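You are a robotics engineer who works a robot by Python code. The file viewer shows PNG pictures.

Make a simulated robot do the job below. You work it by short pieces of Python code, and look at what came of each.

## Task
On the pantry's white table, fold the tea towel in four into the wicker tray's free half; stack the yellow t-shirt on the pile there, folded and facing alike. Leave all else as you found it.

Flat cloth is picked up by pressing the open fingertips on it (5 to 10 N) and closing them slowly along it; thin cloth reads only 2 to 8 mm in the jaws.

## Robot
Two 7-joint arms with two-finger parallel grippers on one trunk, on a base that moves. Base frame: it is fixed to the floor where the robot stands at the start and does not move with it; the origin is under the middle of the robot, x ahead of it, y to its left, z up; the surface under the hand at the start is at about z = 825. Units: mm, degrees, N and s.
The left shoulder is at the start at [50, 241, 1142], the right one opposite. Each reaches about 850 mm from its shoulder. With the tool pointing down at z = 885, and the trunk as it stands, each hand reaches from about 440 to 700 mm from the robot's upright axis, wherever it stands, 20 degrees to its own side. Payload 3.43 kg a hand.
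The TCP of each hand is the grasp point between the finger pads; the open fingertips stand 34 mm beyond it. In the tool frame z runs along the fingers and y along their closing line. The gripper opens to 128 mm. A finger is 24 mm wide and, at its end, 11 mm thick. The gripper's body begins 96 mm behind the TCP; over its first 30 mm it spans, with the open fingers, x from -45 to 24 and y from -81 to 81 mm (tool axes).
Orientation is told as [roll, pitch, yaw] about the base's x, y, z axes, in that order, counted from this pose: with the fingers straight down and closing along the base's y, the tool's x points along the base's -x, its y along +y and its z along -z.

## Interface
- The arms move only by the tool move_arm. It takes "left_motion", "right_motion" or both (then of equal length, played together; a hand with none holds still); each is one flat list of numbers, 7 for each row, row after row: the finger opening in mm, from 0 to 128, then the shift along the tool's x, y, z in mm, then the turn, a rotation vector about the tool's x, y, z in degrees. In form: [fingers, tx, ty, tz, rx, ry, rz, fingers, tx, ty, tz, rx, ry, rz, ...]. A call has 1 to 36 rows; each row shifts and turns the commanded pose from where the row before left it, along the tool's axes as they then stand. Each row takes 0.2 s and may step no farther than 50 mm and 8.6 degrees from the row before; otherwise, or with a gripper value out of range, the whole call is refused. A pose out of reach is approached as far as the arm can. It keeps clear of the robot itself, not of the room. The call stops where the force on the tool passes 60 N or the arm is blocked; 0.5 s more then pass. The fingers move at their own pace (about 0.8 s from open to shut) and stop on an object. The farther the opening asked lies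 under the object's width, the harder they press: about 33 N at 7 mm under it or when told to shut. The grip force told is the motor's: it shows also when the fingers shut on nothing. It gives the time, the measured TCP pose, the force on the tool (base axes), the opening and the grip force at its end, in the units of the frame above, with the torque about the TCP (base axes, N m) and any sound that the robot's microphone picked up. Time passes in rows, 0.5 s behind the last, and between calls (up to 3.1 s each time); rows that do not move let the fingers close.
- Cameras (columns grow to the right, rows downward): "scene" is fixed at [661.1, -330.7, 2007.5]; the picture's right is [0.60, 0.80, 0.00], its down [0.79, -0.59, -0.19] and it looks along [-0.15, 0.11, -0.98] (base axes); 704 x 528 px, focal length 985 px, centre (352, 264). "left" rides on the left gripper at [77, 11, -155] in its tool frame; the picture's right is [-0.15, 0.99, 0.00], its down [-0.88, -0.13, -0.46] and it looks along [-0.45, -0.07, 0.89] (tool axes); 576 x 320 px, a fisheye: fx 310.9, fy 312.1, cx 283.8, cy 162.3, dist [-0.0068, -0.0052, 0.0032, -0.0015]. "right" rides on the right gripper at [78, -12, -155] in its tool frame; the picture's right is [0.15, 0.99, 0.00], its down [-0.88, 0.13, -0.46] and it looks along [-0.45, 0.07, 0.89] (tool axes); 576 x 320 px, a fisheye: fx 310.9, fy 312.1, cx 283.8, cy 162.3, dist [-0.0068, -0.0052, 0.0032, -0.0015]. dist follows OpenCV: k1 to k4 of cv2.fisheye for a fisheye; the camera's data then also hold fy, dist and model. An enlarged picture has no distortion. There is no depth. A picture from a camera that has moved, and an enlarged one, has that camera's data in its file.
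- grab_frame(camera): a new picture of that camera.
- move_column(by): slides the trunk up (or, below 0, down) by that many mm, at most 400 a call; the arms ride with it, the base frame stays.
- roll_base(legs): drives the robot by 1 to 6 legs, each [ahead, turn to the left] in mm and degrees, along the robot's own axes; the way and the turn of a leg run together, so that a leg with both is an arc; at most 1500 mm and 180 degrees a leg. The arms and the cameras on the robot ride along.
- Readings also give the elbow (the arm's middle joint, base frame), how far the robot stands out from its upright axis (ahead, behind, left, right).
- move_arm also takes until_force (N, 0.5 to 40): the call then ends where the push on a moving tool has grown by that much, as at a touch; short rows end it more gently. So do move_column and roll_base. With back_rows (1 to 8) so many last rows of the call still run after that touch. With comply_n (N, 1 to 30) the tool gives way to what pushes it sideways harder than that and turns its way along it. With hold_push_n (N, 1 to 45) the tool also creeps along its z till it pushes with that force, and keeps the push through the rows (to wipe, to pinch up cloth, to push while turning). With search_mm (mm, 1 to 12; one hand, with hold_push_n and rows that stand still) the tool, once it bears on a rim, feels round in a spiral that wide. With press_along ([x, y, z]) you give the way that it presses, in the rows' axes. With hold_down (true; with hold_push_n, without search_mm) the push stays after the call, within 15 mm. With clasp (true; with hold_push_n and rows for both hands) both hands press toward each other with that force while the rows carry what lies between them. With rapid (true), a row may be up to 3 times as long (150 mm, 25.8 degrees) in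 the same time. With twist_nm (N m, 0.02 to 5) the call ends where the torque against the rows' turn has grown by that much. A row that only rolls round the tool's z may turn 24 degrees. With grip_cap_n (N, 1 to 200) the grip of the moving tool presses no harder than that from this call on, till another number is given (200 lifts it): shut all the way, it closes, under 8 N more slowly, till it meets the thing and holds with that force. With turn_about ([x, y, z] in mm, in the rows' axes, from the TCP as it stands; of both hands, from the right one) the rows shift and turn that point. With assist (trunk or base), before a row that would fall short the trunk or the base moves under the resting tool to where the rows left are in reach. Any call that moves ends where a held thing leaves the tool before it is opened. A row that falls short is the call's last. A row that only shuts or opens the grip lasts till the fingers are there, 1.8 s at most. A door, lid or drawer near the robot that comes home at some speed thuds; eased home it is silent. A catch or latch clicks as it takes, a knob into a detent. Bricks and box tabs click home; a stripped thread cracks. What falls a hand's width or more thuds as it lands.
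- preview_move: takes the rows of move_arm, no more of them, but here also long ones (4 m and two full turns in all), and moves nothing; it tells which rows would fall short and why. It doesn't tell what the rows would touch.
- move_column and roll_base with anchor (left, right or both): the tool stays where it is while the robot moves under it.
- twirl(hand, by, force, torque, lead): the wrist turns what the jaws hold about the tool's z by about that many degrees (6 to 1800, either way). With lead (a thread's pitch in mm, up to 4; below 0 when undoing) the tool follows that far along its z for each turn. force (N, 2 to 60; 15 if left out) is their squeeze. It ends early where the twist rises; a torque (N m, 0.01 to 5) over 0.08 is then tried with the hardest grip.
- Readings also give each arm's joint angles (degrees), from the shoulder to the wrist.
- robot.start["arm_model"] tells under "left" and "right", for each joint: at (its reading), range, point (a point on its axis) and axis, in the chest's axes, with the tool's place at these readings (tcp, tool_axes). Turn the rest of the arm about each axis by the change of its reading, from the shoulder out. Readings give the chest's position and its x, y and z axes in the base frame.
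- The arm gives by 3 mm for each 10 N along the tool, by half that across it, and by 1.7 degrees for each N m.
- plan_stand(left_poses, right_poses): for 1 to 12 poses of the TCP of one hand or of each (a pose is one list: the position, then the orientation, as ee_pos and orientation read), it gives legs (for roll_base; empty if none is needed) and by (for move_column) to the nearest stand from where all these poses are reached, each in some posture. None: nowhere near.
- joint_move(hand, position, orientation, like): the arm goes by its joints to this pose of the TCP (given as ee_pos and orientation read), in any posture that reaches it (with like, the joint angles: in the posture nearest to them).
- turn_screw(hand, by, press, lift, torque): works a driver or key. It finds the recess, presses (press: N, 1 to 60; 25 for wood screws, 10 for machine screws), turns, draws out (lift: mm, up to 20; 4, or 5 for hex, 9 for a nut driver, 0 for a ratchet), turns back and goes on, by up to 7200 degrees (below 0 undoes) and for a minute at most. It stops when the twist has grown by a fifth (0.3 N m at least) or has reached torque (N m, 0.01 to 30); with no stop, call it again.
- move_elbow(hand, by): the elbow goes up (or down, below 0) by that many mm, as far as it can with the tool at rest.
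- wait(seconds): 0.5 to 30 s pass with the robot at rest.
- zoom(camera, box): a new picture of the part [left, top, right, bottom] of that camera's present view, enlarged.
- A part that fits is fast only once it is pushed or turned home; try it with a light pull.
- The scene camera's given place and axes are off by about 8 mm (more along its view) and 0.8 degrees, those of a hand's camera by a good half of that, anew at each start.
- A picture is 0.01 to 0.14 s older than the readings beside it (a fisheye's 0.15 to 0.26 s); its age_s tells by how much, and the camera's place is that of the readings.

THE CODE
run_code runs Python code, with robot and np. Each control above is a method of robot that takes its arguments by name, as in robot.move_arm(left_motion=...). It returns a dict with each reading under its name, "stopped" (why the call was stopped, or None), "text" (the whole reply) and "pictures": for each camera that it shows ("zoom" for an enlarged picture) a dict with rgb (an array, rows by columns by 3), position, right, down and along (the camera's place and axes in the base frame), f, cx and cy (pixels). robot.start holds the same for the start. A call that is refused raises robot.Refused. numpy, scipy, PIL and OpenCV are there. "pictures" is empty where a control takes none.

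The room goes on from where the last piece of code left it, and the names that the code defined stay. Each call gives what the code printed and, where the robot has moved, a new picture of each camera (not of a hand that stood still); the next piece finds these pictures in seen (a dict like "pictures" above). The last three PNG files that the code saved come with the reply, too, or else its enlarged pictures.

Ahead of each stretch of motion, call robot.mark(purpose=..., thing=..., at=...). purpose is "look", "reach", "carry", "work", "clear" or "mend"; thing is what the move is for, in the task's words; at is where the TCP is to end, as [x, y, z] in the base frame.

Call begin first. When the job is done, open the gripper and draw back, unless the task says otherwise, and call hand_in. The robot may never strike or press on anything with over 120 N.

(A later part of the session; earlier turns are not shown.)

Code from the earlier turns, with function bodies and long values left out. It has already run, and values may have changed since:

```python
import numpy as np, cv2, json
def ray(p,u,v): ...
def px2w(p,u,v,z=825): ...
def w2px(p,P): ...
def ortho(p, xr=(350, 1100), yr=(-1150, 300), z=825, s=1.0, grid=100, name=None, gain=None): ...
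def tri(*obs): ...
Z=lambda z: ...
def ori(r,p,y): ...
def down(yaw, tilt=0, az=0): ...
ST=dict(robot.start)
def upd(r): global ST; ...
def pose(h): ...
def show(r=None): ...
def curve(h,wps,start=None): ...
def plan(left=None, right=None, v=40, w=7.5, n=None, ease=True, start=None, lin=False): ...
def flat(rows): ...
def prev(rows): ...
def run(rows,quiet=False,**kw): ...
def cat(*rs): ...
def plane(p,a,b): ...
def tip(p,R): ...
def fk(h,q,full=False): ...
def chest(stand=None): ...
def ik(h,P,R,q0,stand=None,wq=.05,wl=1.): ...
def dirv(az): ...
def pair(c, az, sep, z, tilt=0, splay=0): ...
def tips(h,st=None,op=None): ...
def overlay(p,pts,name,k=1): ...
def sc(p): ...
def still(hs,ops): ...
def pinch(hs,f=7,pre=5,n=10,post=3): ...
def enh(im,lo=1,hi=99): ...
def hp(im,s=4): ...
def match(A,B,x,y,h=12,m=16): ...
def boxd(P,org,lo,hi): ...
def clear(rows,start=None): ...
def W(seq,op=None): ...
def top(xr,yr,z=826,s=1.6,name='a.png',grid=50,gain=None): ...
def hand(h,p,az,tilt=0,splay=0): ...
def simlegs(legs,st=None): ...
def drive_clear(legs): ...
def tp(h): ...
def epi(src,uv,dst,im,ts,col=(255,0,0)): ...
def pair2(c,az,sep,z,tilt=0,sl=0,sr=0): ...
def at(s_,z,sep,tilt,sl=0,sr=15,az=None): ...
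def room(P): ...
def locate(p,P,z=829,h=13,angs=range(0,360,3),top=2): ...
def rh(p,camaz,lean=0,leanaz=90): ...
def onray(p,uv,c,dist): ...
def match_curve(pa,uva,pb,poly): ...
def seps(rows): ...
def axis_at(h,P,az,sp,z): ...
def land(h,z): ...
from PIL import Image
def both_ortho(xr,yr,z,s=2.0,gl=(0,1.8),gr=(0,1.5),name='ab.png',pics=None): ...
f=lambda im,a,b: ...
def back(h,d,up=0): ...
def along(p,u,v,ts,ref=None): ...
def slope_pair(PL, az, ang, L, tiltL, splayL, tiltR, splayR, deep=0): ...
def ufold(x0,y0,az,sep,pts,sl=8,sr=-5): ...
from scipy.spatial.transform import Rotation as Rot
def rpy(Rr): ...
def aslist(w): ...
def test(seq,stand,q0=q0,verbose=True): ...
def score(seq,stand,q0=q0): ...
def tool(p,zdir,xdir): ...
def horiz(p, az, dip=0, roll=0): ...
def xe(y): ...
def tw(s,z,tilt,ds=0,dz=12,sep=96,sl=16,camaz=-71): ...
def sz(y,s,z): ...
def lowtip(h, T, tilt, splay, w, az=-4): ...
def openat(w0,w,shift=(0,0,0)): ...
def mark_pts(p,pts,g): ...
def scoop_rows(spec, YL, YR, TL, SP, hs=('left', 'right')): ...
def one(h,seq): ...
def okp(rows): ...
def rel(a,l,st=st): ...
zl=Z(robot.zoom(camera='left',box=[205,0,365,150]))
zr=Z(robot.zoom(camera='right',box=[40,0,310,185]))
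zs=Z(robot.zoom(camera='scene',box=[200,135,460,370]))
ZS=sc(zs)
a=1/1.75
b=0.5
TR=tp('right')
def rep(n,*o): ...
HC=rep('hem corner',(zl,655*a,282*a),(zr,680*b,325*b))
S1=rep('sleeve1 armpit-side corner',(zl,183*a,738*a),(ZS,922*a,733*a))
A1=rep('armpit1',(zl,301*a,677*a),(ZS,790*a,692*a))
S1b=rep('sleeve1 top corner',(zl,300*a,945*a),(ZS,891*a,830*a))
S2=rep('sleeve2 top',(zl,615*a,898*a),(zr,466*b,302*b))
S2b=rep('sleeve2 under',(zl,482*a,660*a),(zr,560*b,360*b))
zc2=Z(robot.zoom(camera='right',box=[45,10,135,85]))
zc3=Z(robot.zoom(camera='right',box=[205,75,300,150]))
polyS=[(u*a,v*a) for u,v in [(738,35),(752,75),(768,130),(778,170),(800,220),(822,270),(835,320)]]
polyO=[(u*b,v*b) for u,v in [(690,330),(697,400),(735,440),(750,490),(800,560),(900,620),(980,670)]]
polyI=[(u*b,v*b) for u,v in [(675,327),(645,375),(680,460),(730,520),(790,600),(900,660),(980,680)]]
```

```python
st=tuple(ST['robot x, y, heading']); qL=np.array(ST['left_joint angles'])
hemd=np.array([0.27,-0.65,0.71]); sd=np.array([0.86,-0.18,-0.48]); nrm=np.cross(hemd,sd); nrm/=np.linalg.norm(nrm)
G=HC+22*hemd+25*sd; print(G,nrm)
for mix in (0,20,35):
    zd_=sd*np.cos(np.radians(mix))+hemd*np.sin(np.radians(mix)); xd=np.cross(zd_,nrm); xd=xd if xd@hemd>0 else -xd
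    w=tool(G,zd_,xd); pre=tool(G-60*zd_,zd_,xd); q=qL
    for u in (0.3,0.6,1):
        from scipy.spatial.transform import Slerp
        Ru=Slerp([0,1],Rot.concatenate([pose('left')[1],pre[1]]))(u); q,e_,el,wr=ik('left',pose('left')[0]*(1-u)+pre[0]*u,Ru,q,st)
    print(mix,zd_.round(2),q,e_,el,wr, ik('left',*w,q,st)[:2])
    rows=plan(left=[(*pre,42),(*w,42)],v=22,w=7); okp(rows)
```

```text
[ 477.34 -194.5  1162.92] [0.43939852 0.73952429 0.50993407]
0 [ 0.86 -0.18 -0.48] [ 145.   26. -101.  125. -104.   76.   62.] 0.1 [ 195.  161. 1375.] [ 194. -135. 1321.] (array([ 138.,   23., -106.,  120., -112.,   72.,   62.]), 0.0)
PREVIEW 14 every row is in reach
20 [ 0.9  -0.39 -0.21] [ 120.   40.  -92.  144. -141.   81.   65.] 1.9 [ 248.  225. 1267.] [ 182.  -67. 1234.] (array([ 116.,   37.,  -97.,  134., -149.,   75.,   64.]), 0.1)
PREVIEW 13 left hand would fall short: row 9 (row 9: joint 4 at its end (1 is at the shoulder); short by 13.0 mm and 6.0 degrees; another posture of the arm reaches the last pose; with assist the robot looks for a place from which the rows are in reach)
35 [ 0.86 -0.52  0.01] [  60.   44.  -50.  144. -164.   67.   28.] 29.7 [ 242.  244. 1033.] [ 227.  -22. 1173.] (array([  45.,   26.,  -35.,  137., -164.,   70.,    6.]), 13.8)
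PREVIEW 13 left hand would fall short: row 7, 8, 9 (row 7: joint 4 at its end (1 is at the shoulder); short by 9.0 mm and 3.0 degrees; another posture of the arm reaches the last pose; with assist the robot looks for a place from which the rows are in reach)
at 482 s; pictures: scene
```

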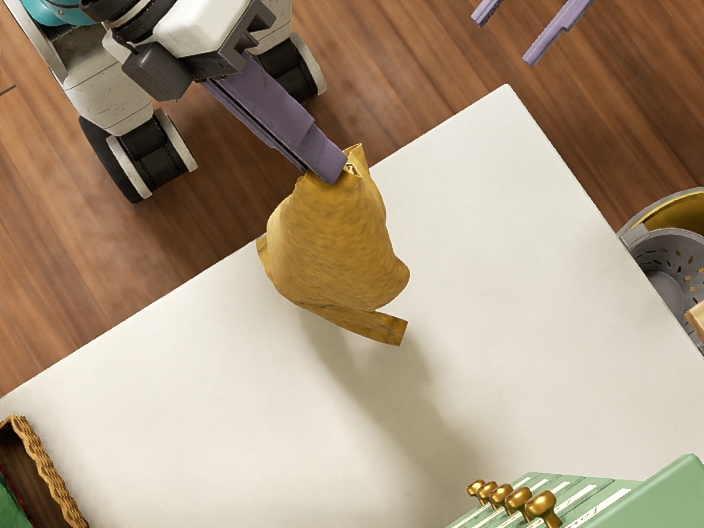

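```python
def handpts():
    pts=[]
    for zz in (-96,-126,-150):
        for xx in (-45,-10,24):
            for yy in (-81,-40,0,40,81): pts.append((xx,yy,zz))
    for zz in (34,0,-45,-90):
        for xx in (-12,12):
            for yy in (-22,22): pts.append((xx,yy,zz))
    for zz in (-170,-210,-250,-285):
        for an in range(0,360,45): pts.append((48*np.cos(np.radians(an)),48*np.sin(np.radians(an)),zz))
    return np.array(pts,float)
def campts(h):
    c=np.array([77,11,-155.]) if h=='left' else np.array([78,-12,-155.])
    return np.array([c+np.array([dx,dy,dz]) for dx in (-30,-12,18) for dy in (-17,17) for dz in (-28,5)])
HP={h:np.vstack([handpts(),campts(h)]) for h in ('left','right')}
from scipy.spatial.distance import cdist
def gap(wl,wr):
    A_=wl[0]+wl[1].apply(HP['left']); B_=wr[0]+wr[1].apply(HP['right']); d=cdist(A_,B_); i,j=np.unravel_index(d.argmin(),d.shape)
    return round(d.min()),HP['left'][i].round(),HP['right'][j].round()
for mix,roll in [(0,0),(8,0),(8,15),(8,-15),(0,-20),(0,20)]:
    zd_=sd*np.cos(np.radians(mix))+hemd*np.sin(np.radians(mix)); xd=np.cross(zd_,nrm); xd=xd if xd@hemd>0 else -xd
    w=tool(G,zd_,xd); w=(w[0],w[1]*Rot.from_euler('z',roll,degrees=True)); print(mix,roll,w[1].apply([1,0,0]).round(2),gap(w,pose('right')),gap((w[0]-55*zd_,w[1]),pose('right')))
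```

```text
0 0 [ 0.26 -0.65  0.71] (30, array([  95.,   28., -150.]), array([ 24., -81., -96.])) (35, array([  95.,   -6., -183.]), array([  96.,  -29., -150.]))
8 0 [ 0.14 -0.62  0.77] (58, array([  95.,   28., -150.]), array([ 24., -81., -96.])) (59, array([  95.,   -6., -150.]), array([  96.,  -29., -150.]))
8 15 [ 0.02 -0.79  0.62] (61, array([  95.,   -6., -150.]), array([ 24., -81., -96.])) (74, array([  95.,   -6., -150.]), array([  96.,  -29., -150.]))
8 -15 [ 0.25 -0.4   0.88] (62, array([  95.,   -6., -183.]), array([  96.,  -29., -150.])) (58, array([  95.,   -6., -150.]), array([  96.,  -29., -150.]))
0 -20 [ 0.4  -0.36  0.85] (44, array([  95.,   28., -150.]), array([ 24., -40., -96.])) (31, array([  95.,   -6., -183.]), array([  96.,  -29., -150.]))
0 20 [ 0.1  -0.86  0.5 ] (34, array([  95.,   -6., -150.]), array([ 24., -81., -96.])) (58, array([  95.,   -6., -150.]), array([  24.,  -81., -126.]))
at 482 s; pictures: none, as the robot has not moved
```

```python
mix=8; zd_=sd*np.cos(np.radians(mix))+hemd*np.sin(np.radians(mix)); xd=np.cross(zd_,nrm); xd=xd if xd@hemd>0 else -xd
pre=tool(G-56*zd_,zd_,xd)
Rm=Slerp([0,1],Rot.concatenate([pose('left')[1],pre[1]]))(0.55); mid=(np.array([415,-95,1180.])-34*Rm.apply([0,0,1]),Rm)
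rows=plan(left=[(*mid,46),(*pre,44)],v=24,w=7)
if okp(rows):
    robot.mark(purpose='reach',thing='yellow t-shirt',at=[float(x) for x in pre[0]])
    r=run(rows)
    zl=Z(robot.zoom(camera='left',box=[200,20,370,190])); zr=Z(robot.zoom(camera='right',box=[120,0,300,150])); zs=Z(robot.zoom(camera='scene',box=[290,90,430,195]))
    Image.fromarray(np.hstack([f(zl['rgb'],0,1.3),f(zr['rgb'],0,1.2)])).save('a.png'); Image.fromarray(zs['rgb']).save('b.png')
```

```text
PREVIEW 11 every row is in reach
stopped: None
left [396.5, -170.7, 1196.9] [-53.8, 50.3, 102.7] F [-1.9, 0.3, -6.5] open 45.6 gf 0.0 q [142.8, 30.0, -103.3, 132.8, -116.5, 73.1, 67.8] elb [198.0, 184.0, 1359.0]
right [464.9, -238.3, 1321.4] [49.8, -7.4, -65.5] F [2.3, -1.5, 1.2] open 3.9 gf 27.0 q [135.8, 23.5, -87.5, 85.5, -83.7, 76.2, -53.7] elb [172.0, -542.0, 1350.0]
t 484.3 base [-51.9, -177.9, -4.6] chest [-53.1, -176.7, 1139.7] out [560.0, 280.0, 440.0, 410.0]
at 485 s; pictures: scene, left, a.png, b.png
```

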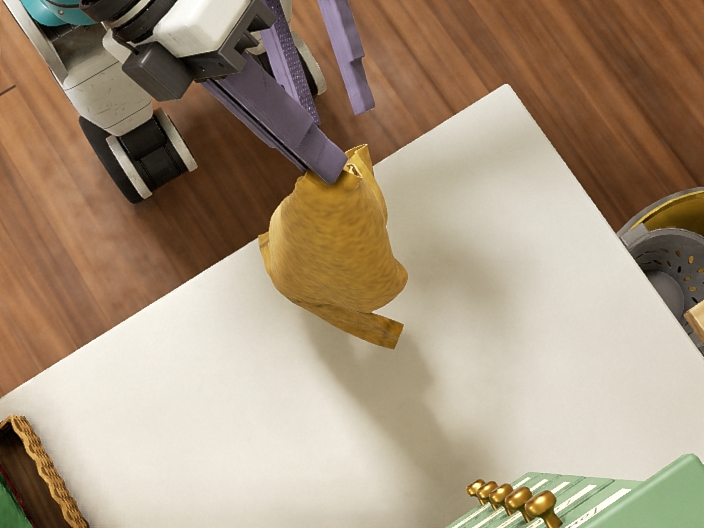

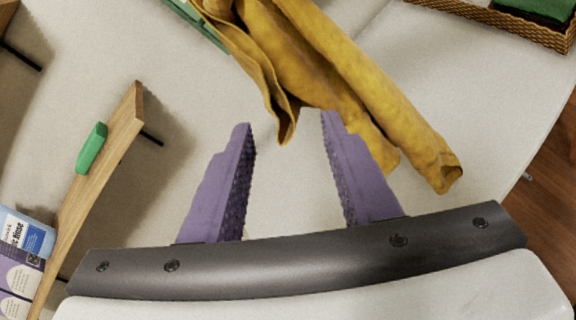

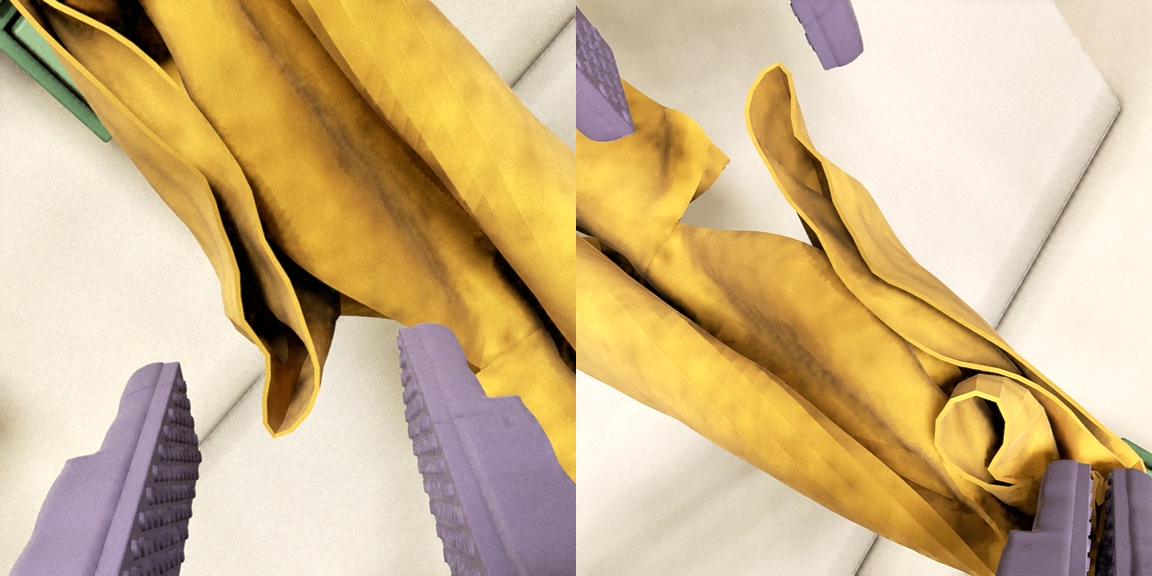

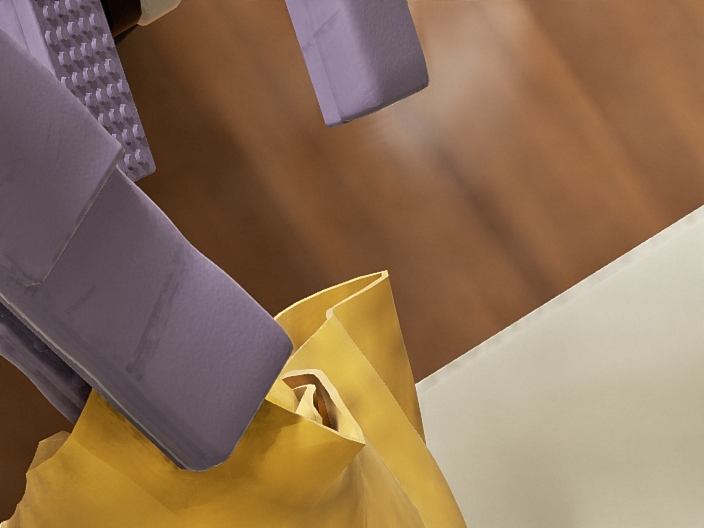

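```python
c1=tri((zl,275,436),(zr,779-576,63)); c2=tri((zl,275,436),(sc(zs),387,271)); c3=tri((zr,779-576,63),(sc(zs),387,271)); print(c1,c2,c3)
PL,RL=pose('left')
for c in (c1,c2,c3): print(RL.inv().apply(c[0]-tp('left')).round(1))
k2=tri((zl,243,335),(sc(zs),329,314)); print(k2, RL.inv().apply(k2[0]-tp('left')).round(1))
```

```text
(array([ 452.6, -171.9, 1161.5]), [0.2, 0.2]) (array([ 453.6, -169.8, 1161.2]), [1.9, 1.9]) (array([ 453.4, -169.9, 1160.5]), [2.1, 2.1])
[-18.6  -5.5  29.4]
[-20.   -7.4  29.9]
[-20.5  -6.8  30. ]
(array([ 459.3, -185.6, 1183.6]), [0.5, 0.5]) [ 7.9 -9.8 30.7]
at 485 s; pictures: none, as the robot has not moved
```

```python
g=(PL+RL.apply([2,-5,57]),RL)
rows=cat(plan(left=[(*g,38)],v=15),still(['left'],[0,0,0]))
robot.mark(purpose='reach',thing='yellow t-shirt',at=[float(x) for x in g[0]])
r=run(rows)
zl=Z(robot.zoom(camera='left',box=[200,30,370,200])); zr=Z(robot.zoom(camera='right',box=[120,0,300,150]))
Image.fromarray(np.hstack([f(zl['rgb'],0,1.3),f(zr['rgb'],0,1.2)])).save('a.png')
```

```text
stopped: None
left [449.9, -183.9, 1179.1] [-53.7, 50.3, 102.7] F [-0.9, 0.1, -6.4] open 2.7 gf 33.1 q [137.0, 27.6, -108.2, 125.3, -124.0, 68.2, 66.0] elb [223.0, 170.0, 1342.0]
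right [465.0, -238.7, 1321.3] [49.8, -7.4, -65.5] F [3.0, -1.5, 1.7] open 3.9 gf 27.1 q [135.8, 23.4, -87.5, 85.4, -83.7, 76.3, -53.8] elb [172.0, -542.0, 1349.0]
t 487.3 base [-51.9, -177.9, -4.6] chest [-53.2, -176.9, 1139.0] out [560.0, 280.0, 430.0, 410.0]
at 488 s; pictures: scene, left, a.png
```

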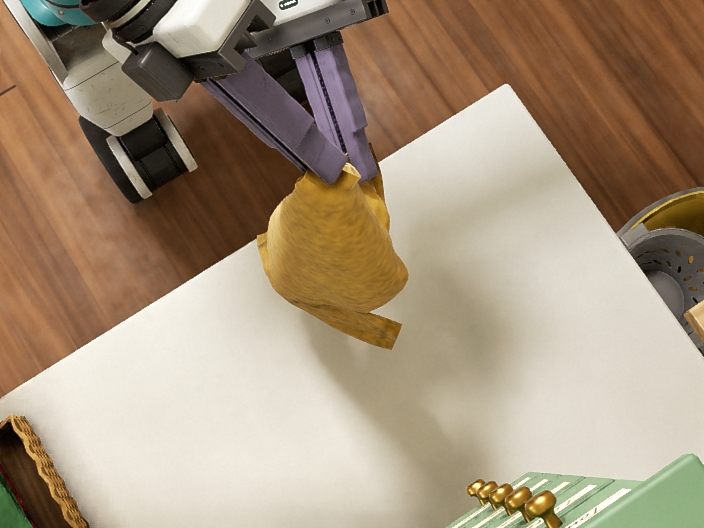

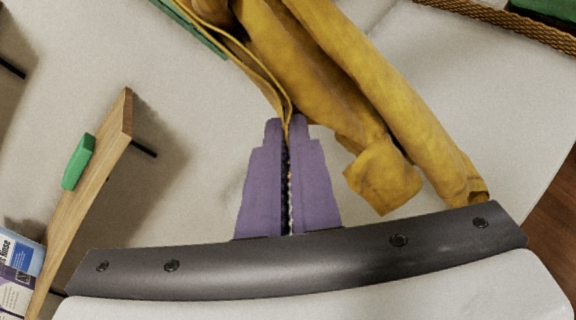

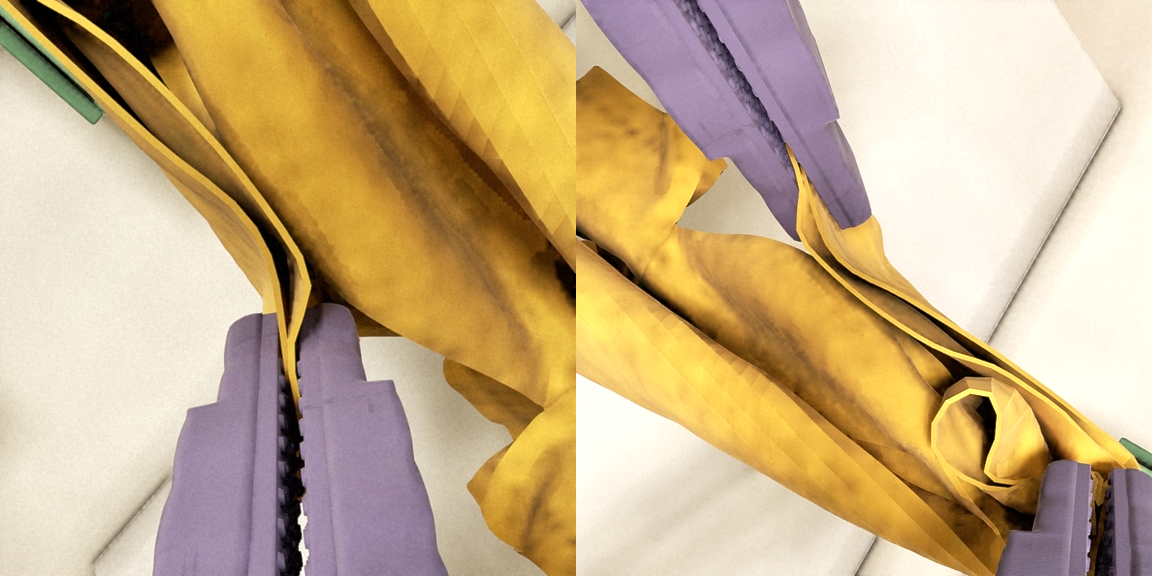

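```python
L1=hand('left',(478,-140,1215),-10,52,20); L2=hand('left',(480,-85,1275),-4,42,16)
R1=rh((490,-245,1275),112,50,22); R2=rh((485,-215,1225),105,48,35)
rows=plan(left=[(*L1,0),(*L2,0)],right=[(*R1,0),(*R2,0)],v=22,w=6); print(seps(rows), gap(L1,R1), gap(L2,R2))
rows['right'][-1,0]=70
R3=rh((465,-275,1215),100,52,55); R4=horiz((448,-300,1140),76,28); R5=horiz((446,-275,1095),76,10)
rowsB=plan(right=[(*R3,70),(*R4,60),(*R5,48)],v=26,w=7.5,start={'right':R2}); rowsB['right'][:5,0]=70
rowsB['left']=np.zeros_like(rowsB['right'])
allr=cat(rows,{'left':np.zeros((1,7)),'right':np.array([[70,0,0,0,0,0,0.]])},rowsB); print(len(allr['left']), gap(L2,R3),gap(L2,R5))
if okp(allr):
    robot.mark(purpose='work',thing='yellow t-shirt',at=[float(x) for x in L2[0]])
    r=run(allr)
```

```text
[144. 145. 144. 142. 140. 136. 133. 131. 129. 129. 130. 129. 133. 142.
 148.] (82, array([  95.,   -6., -150.]), array([  96.,  -29., -150.])) (100, array([  95.,   28., -150.]), array([  96.,    5., -150.]))
28 (175, array([12., 22., 34.]), array([12., 22., 34.])) (235, array([12., 22., 34.]), array([ 12., -22.,  34.]))
PREVIEW 28 every row is in reach
stopped: None
left [458.3, -73.4, 1298.5] [-43.2, 12.3, 75.0] F [-0.5, 0.5, -5.4] open 2.7 gf 33.0 q [149.4, 40.6, -106.5, 94.0, -66.7, 71.9, -40.7] elb [161.0, 236.0, 1349.0]
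right [437.2, -307.7, 1102.2] [-0.1, 79.6, -104.2] F [0.7, -2.4, 2.7] open 49.5 gf 0.1 q [78.0, 59.6, -73.3, 101.2, -28.4, 43.5, -67.4] elb [128.0, -692.0, 1108.0]
t 493.6 base [-51.9, -177.9, -4.6] chest [-53.2, -176.9, 1138.6] out [550.0, 280.0, 500.0, 570.0]
at 494 s; pictures: scene, right, left
```

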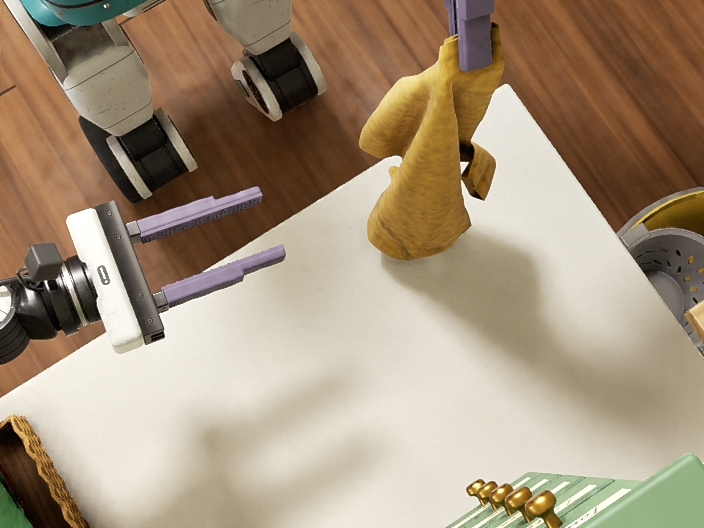

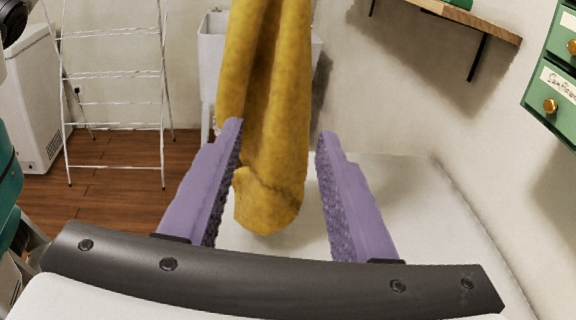

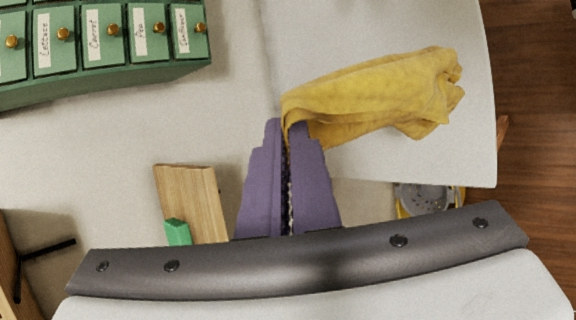

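```python
r=robot.wait(seconds=2); upd(r)
zl=Z(robot.zoom(camera='left',box=[270,20,480,170])); zr=Z(robot.zoom(camera='right',box=[170,0,370,245])); zs=Z(robot.zoom(camera='scene',box=[330,20,530,275]))
Image.fromarray(f(zl['rgb'],20,1.4)).resize((1152,1152),Image.LANCZOS).save('a.png')
Image.fromarray(f(zr['rgb'],0,1.4)).resize((1008,1008),Image.LANCZOS).save('b.png')
Image.fromarray(f(zs['rgb'],0,1.2)).resize((1232,924),Image.LANCZOS).save('c.png')
```

```text
at 501 s; pictures: scene, a.png, b.png, c.png
```

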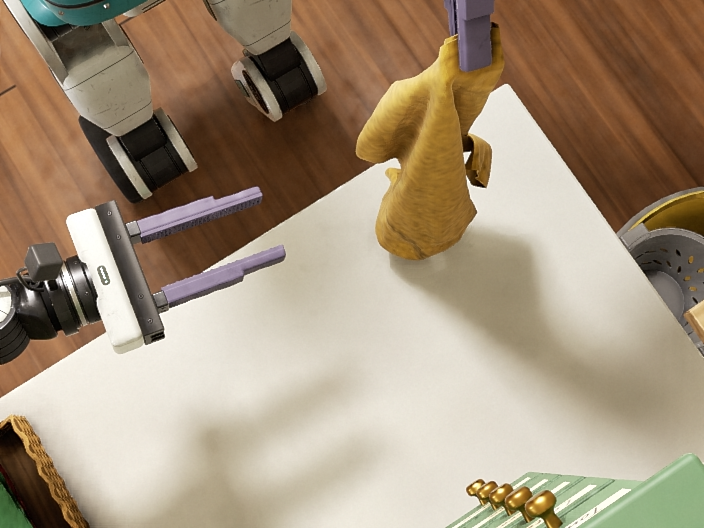

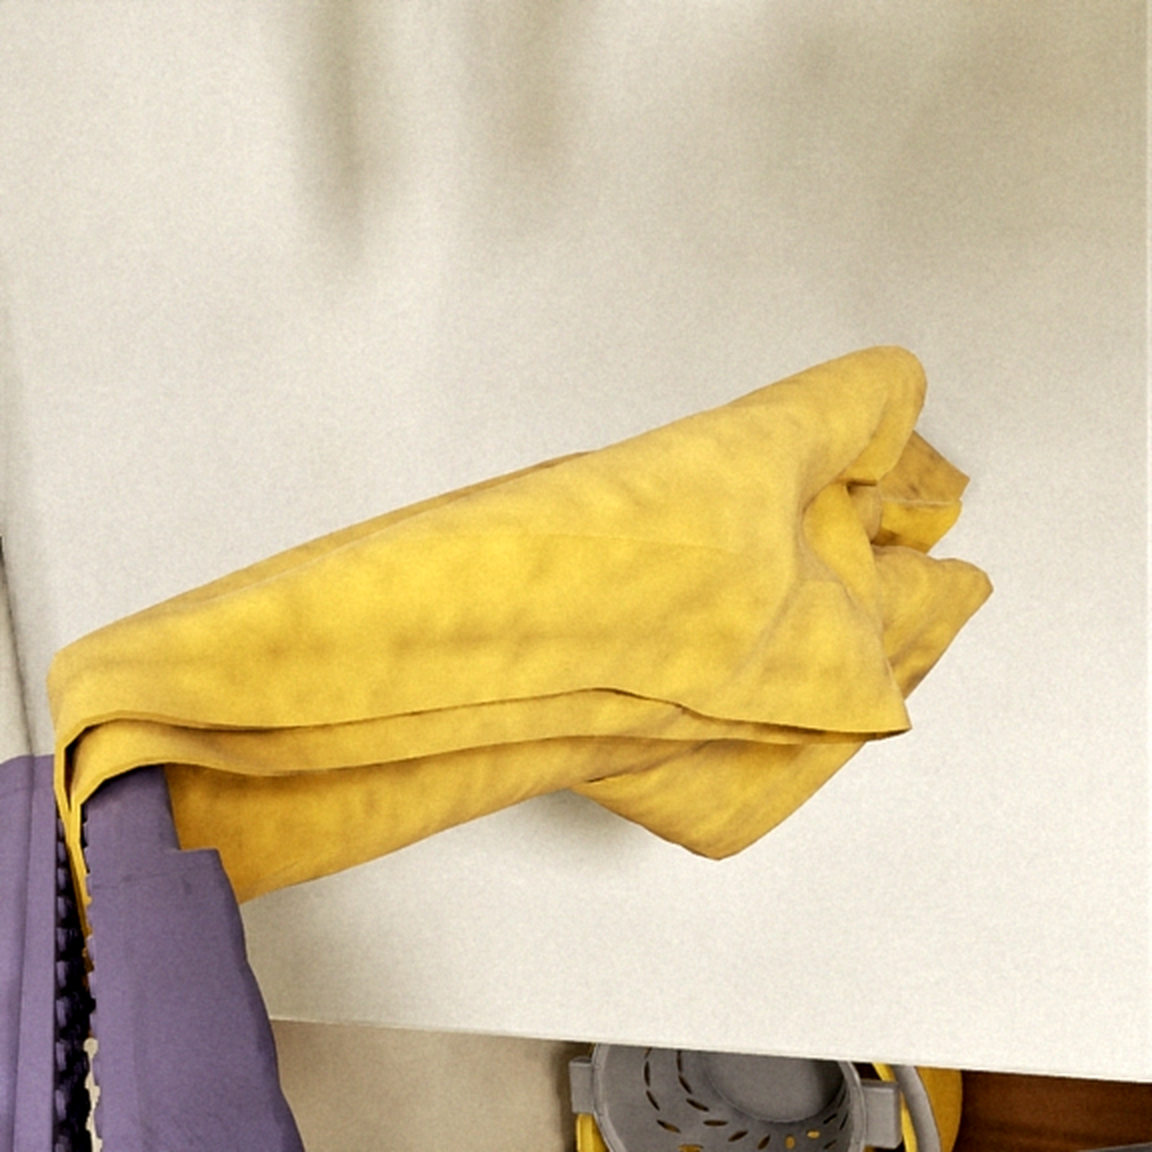

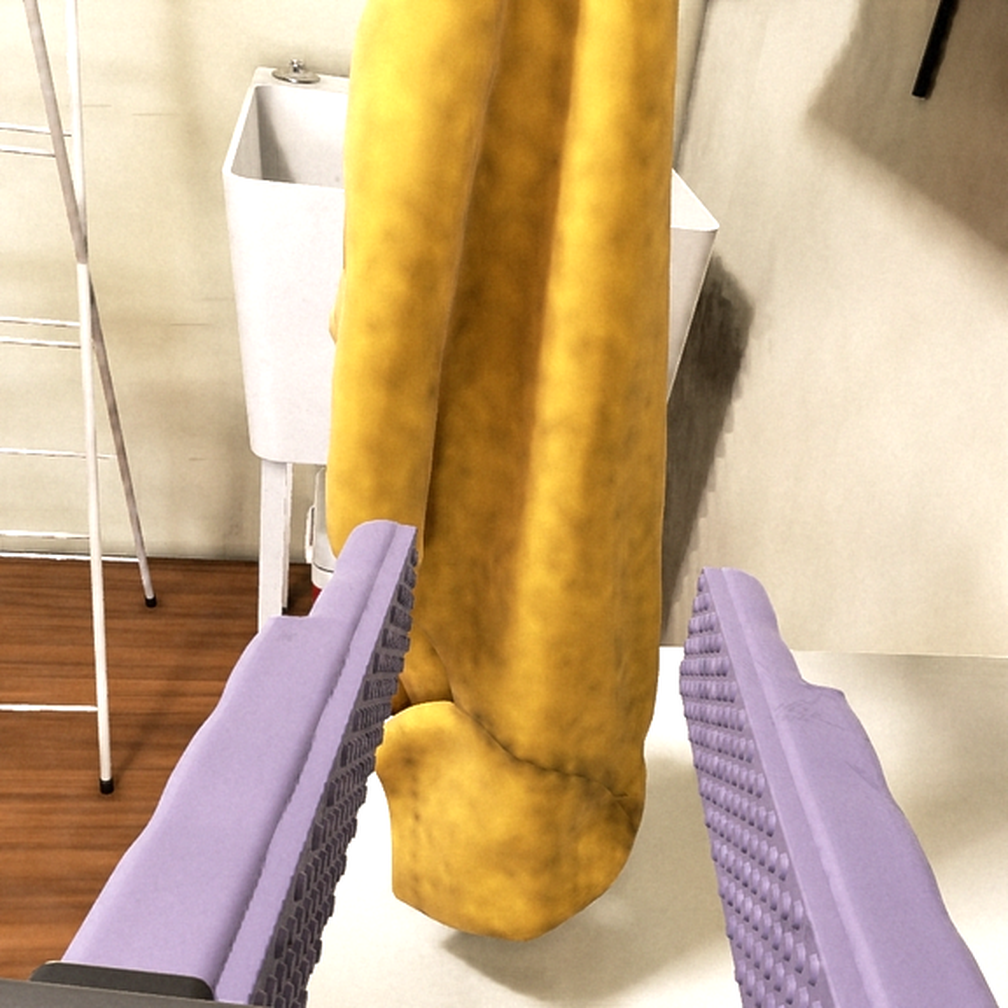

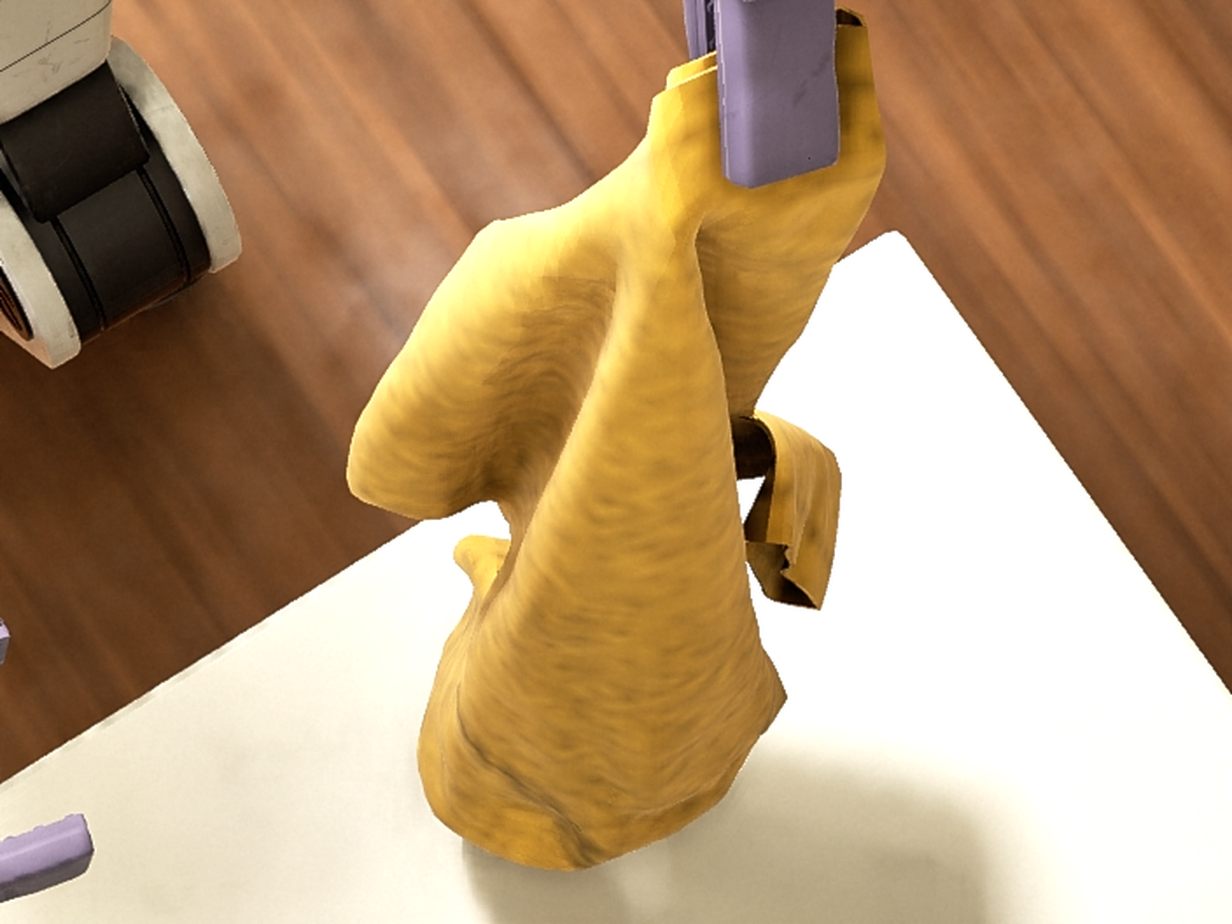

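```python
TLp=tp('left'); print(TLp)
print(tri((zl,910/2,732/2),(zr,330/1.75,332/1.75)))
along(zl,910/2,732/2,range(270,380,15),TLp)
print('lobe',tri((zl,900/2,350/2),(sc(zs),350/1.75,485/1.75)))
st=tuple(ST['robot x, y, heading']); qL=np.array(ST['left_joint angles'])
for ca in (-40,0,20,40):
    w=rh((490,-120,1285),ca,40,-25); print(ca,ik('left',*w,qL,st))
```

```text
[ 479.41498874  -84.62394436 1274.28399057]
(array([ 417.9,  -67. , 1061. ]), [1.2, 1.2])
   270 [ 397.  -75. 1156.] 144.0
   285 [ 400.  -73. 1142.] 155.0
   300 [ 403.  -72. 1127.] 166.0
   315 [ 407.  -71. 1113.] 177.0
   330 [ 410.  -70. 1098.] 190.0
   345 [ 414.  -69. 1084.] 202.0
   360 [ 417.  -68. 1069.] 215.0
   375 [ 421.  -66. 1055.] 228.0
lobe (array([ 421.9, -155.1, 1024.7]), [0.3, 0.3])
-40 (array([ 152.,   29., -112.,   83.,  -59.,   73.,   16.]), 0.1, array([ 167.,  180., 1385.]), array([ 333.,  -47., 1492.]))
0 (array([ 154.,   28., -116.,   83.,  -56.,   71.,   55.]), 0.1, array([ 158.,  177., 1392.]), array([ 333.,  -47., 1492.]))
20 (array([ 156.,   27., -119.,   83.,  -54.,   70.,   74.]), 0.1, array([ 152.,  174., 1396.]), array([ 333.,  -47., 1492.]))
40 (array([ 158.,   26., -122.,   83.,  -52.,   68.,   93.]), 0.2, array([ 145.,  170., 1402.]), array([ 333.,  -47., 1492.]))
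at 501 s; pictures: none, as the robot has not moved
```

```python
Ls=[rh((472,-90,1280),-45,40,-22),rh((462,-96,1284),5,38,-22),rh((455,-100,1286),55,36,-22)]
Rw=horiz((446,-255,1090),68,12)
Rm_=[(pose('right')[0]*(1-u)+Rw[0]*u, Slerp([0,1],Rot.concatenate([pose('right')[1],Rw[1]]))(u)) for u in (0.2,0.6,1.0)]
rows=plan(left=[(*w,0) for w in Ls],right=[(*w,46) for w in Rm_],v=20,w=6.5)
if okp(rows):
    robot.mark(purpose='work',thing='yellow t-shirt',at=[float(x) for x in Ls[-1][0]])
    r=run(rows)
```

```text
PREVIEW 26 every row is in reach
stopped: None
left [437.2, -92.1, 1314.2] [35.5, 7.7, -122.6] F [0.9, 0.5, -3.7] open 2.7 gf 32.9 q [155.1, 29.9, -111.8, 84.4, -56.9, 79.8, 110.8] elb [150.0, 188.0, 1388.0]
right [433.4, -286.1, 1097.7] [-0.5, 78.3, -112.3] F [0.8, -4.4, 2.8] open 46.4 gf 0.1 q [82.3, 61.5, -79.3, 111.1, -37.5, 28.7, -55.8] elb [121.0, -696.0, 1120.0]
t 506.7 base [-51.9, -177.9, -4.6] chest [-53.1, -177.0, 1138.7] out [540.0, 280.0, 450.0, 570.0]
at 507 s; pictures: scene, right, left
```

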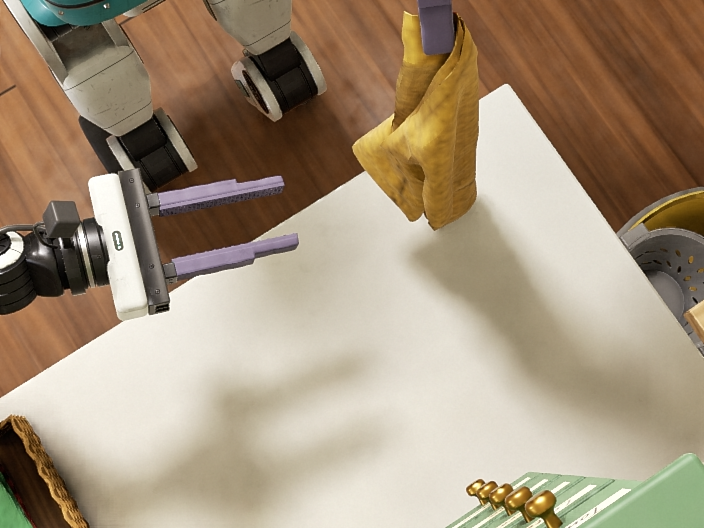

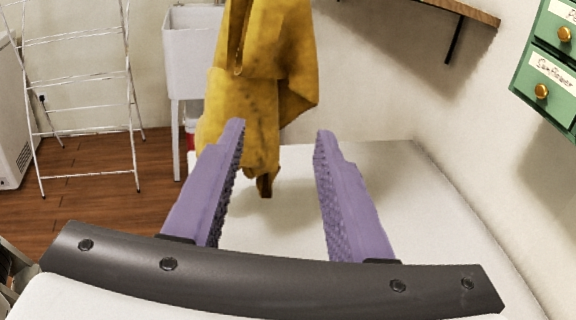

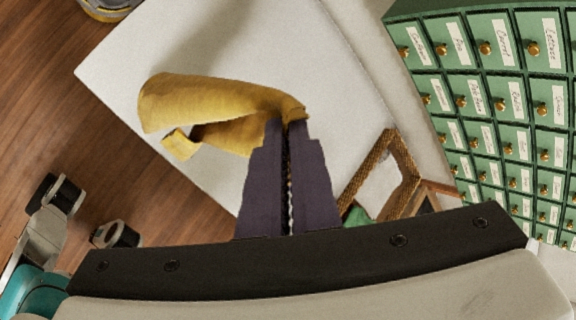

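```python
zr=Z(robot.zoom(camera='right',box=[170,0,370,210])); zs=Z(robot.zoom(camera='scene',box=[320,0,520,240])); zl=Z(robot.zoom(camera='left',box=[125,40,325,190]))
Image.fromarray(f(zl['rgb'],20,1.4)).resize((864,864),Image.LANCZOS).save('a.png')
Image.fromarray(f(zr['rgb'],0,1.4)).resize((1008,1008),Image.LANCZOS).save('b.png')
Image.fromarray(f(zs['rgb'],0,1.2)).resize((1232,924),Image.LANCZOS).save('c.png')
```

```text
at 510 s; pictures: a.png, b.png, c.png
```

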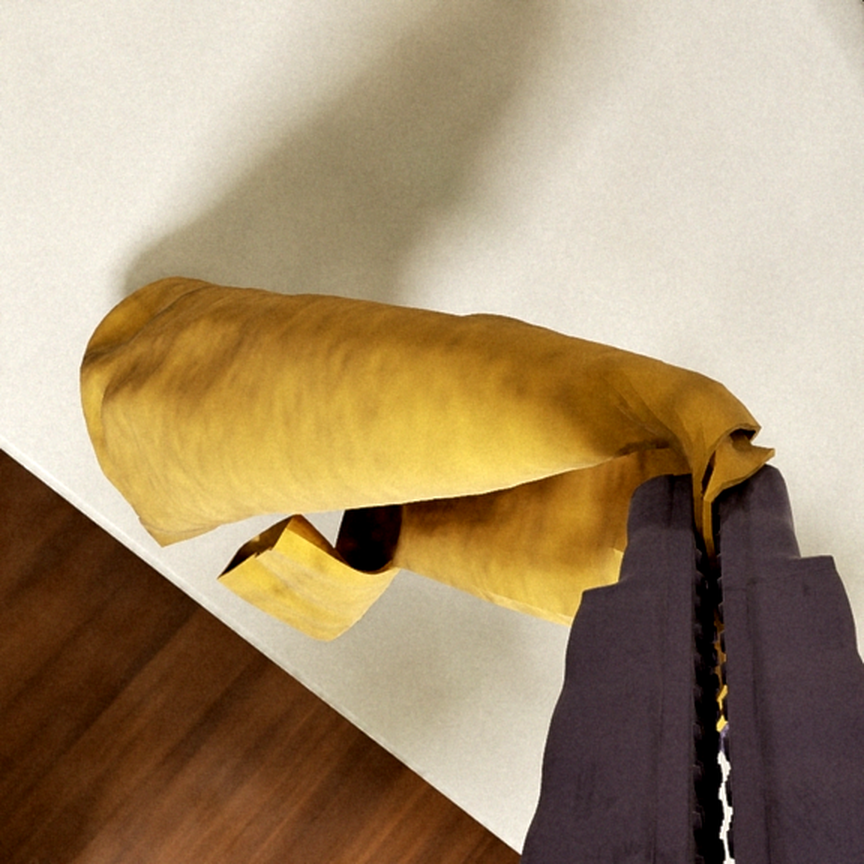

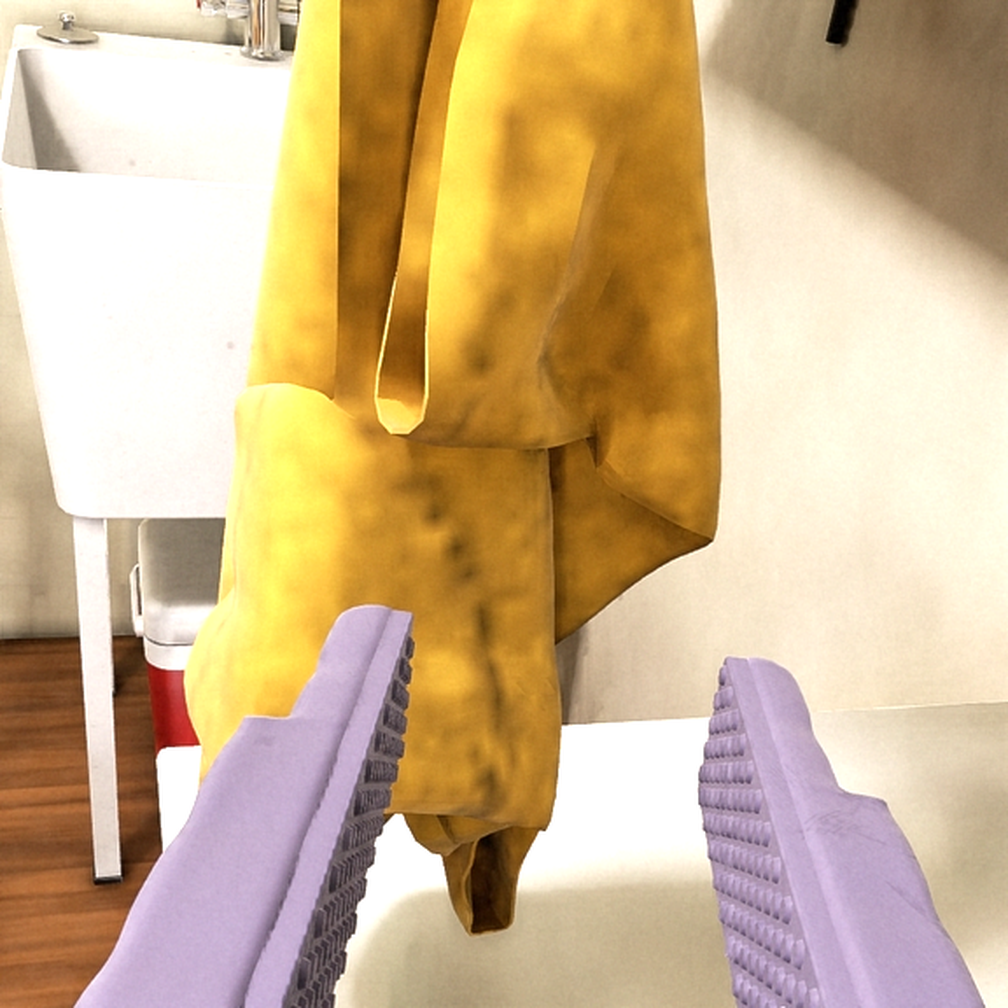

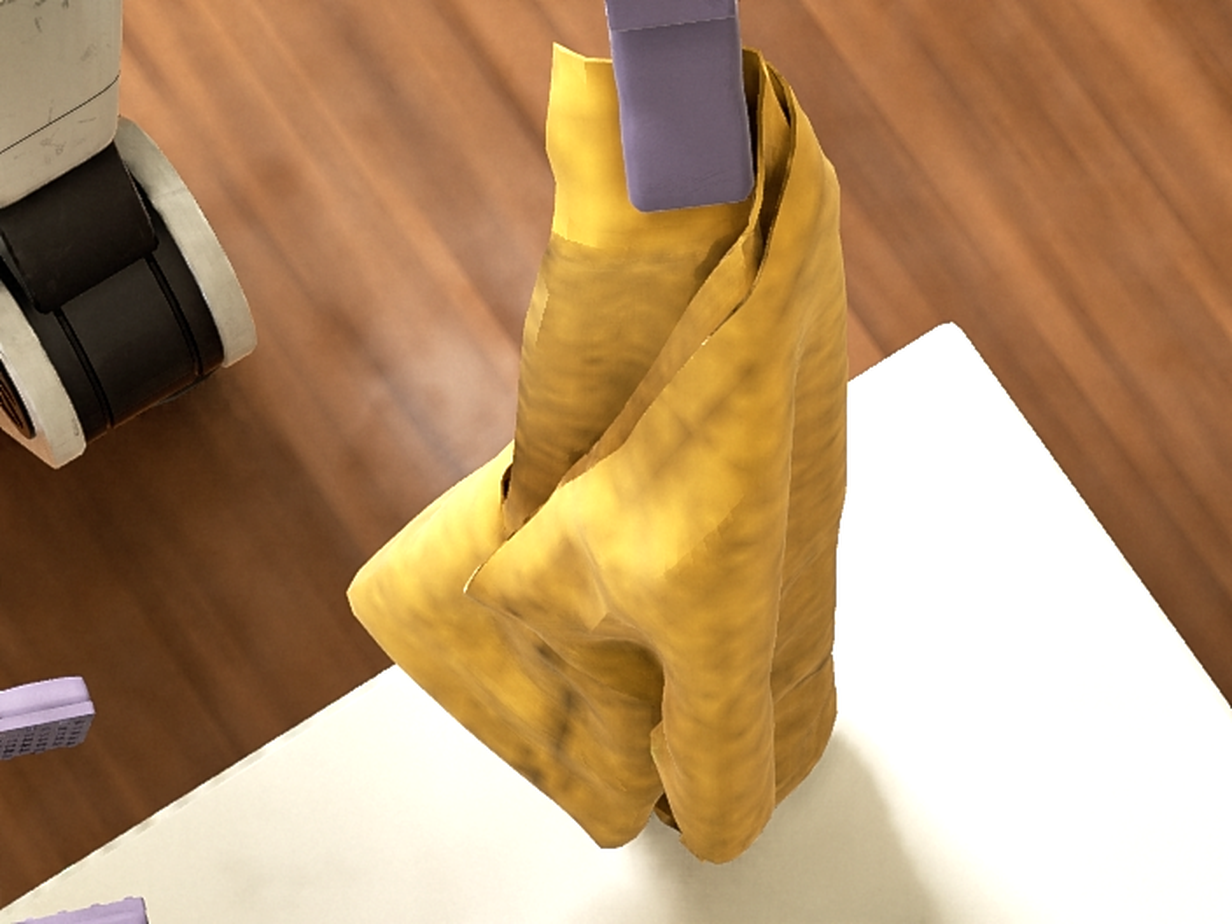

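```python
ZS=sc(zs); a=1/1.75
C2=tri((zr,401*a,433*a),(ZS,464*a,594*a)); print(C2, np.linalg.norm(C2[0]-tp('left')))
polyH=[(u*a,v*a) for u,v in [(464,594),(490,555),(560,485),(640,410),(710,337),(760,270)]]
for uv in [(427,390),(428,300),(440,170),(465,30)]: print('hem',match_curve(zr,(uv[0]*a,uv[1]*a),ZS,polyH))
polyS=[(u*a,v*a) for u,v in [(464,594),(510,615),(555,642),(640,640),(665,690)]]
for uv in [(450,443),(500,448),(550,448)]: print('seam',match_curve(zr,(uv[0]*a,uv[1]*a),ZS,polyS))
print('sleeve corner',tri((zr,240*a,395*a),(ZS,348*a,595*a)),tri((zr,187*a,690*a),(ZS,348*a,595*a)))
```

```text
(array([ 448.5, -146.5, 1082.5]), [2.2, 2.2]) 209.70987736611923
hem (array([ 451.7, -146.1, 1093. ]), 0.0, array([270., 332.]))
hem (array([ 452.4, -139.5, 1109.9]), 0.0, array([284., 313.]))
hem (array([ 455.6, -130.6, 1133.3]), 0.0, array([308., 290.]))
hem (array([ 459.9, -126.5, 1158.2]), 0.0, array([325., 273.]))
seam (array([ 459.2, -141.7, 1078.7]), 0.0, array([287., 349.]))
seam (array([ 476. , -128.9, 1071.1]), 0.0, array([332., 367.]))
seam (array([ 493.7, -117.2, 1065.3]), 0.0, array([376., 385.]))
sleeve corner (array([ 422.5, -169.3, 1096.6]), [14.2, 14.2]) (array([ 407.7, -156.4, 1022.1]), [10.6, 10.6])
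at 510 s; pictures: none, as the robot has not moved
```

```python
hemd=np.array([0.14,0.28,0.95]); sd=np.array([0.80,0.51,-0.31])
G=C2[0]+21*hemd+25*sd
zd_=np.r_[dirv(44)[:2]*np.cos(np.radians(14)),-np.sin(np.radians(14))]
pre=tool(G-55*zd_,zd_,[0.05,0.15,1])
rows=plan(right=[(*pre,40)],v=20,w=6); print(gap(pose('left'),pre))
full=plan(right=[(*pre,40),(*tool(G,zd_,[0.05,0.15,1]),40)],v=20,w=6)
if okp(full):
    robot.mark(purpose='reach',thing='yellow t-shirt',at=[float(x) for x in pre[0]])
    r=run(rows)
    zr=Z(robot.zoom(camera='right',box=[200,30,370,200])); zs=Z(robot.zoom(camera='scene',box=[330,90,470,195]))
    Image.fromarray(f(zr['rgb'],0,1.3)).save('a.png'); Image.fromarray(zs['rgb']).save('b.png')
```

```text
(163, array([-12., -22.,  34.]), array([ 12., -22.,  34.]))
PREVIEW 10 every row is in reach
stopped: None
left [436.8, -92.0, 1313.8] [35.5, 7.7, -122.7] F [-0.9, 0.8, -4.7] open 2.7 gf 33.1 q [155.1, 30.0, -111.8, 84.7, -56.9, 79.6, 110.8] elb [150.0, 188.0, 1388.0]
right [409.8, -187.7, 1115.9] [16.9, 75.3, -118.8] F [2.1, -5.0, 2.9] open 40.6 gf 0.0 q [147.8, 21.9, -143.1, 133.2, -16.9, -36.1, -30.5] elb [138.0, -539.0, 1378.0]
t 512.4 base [-51.9, -177.9, -4.6] chest [-53.2, -177.0, 1139.3] out [510.0, 280.0, 450.0, 410.0]
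at 513 s; pictures: scene, right, a.png, b.png
```

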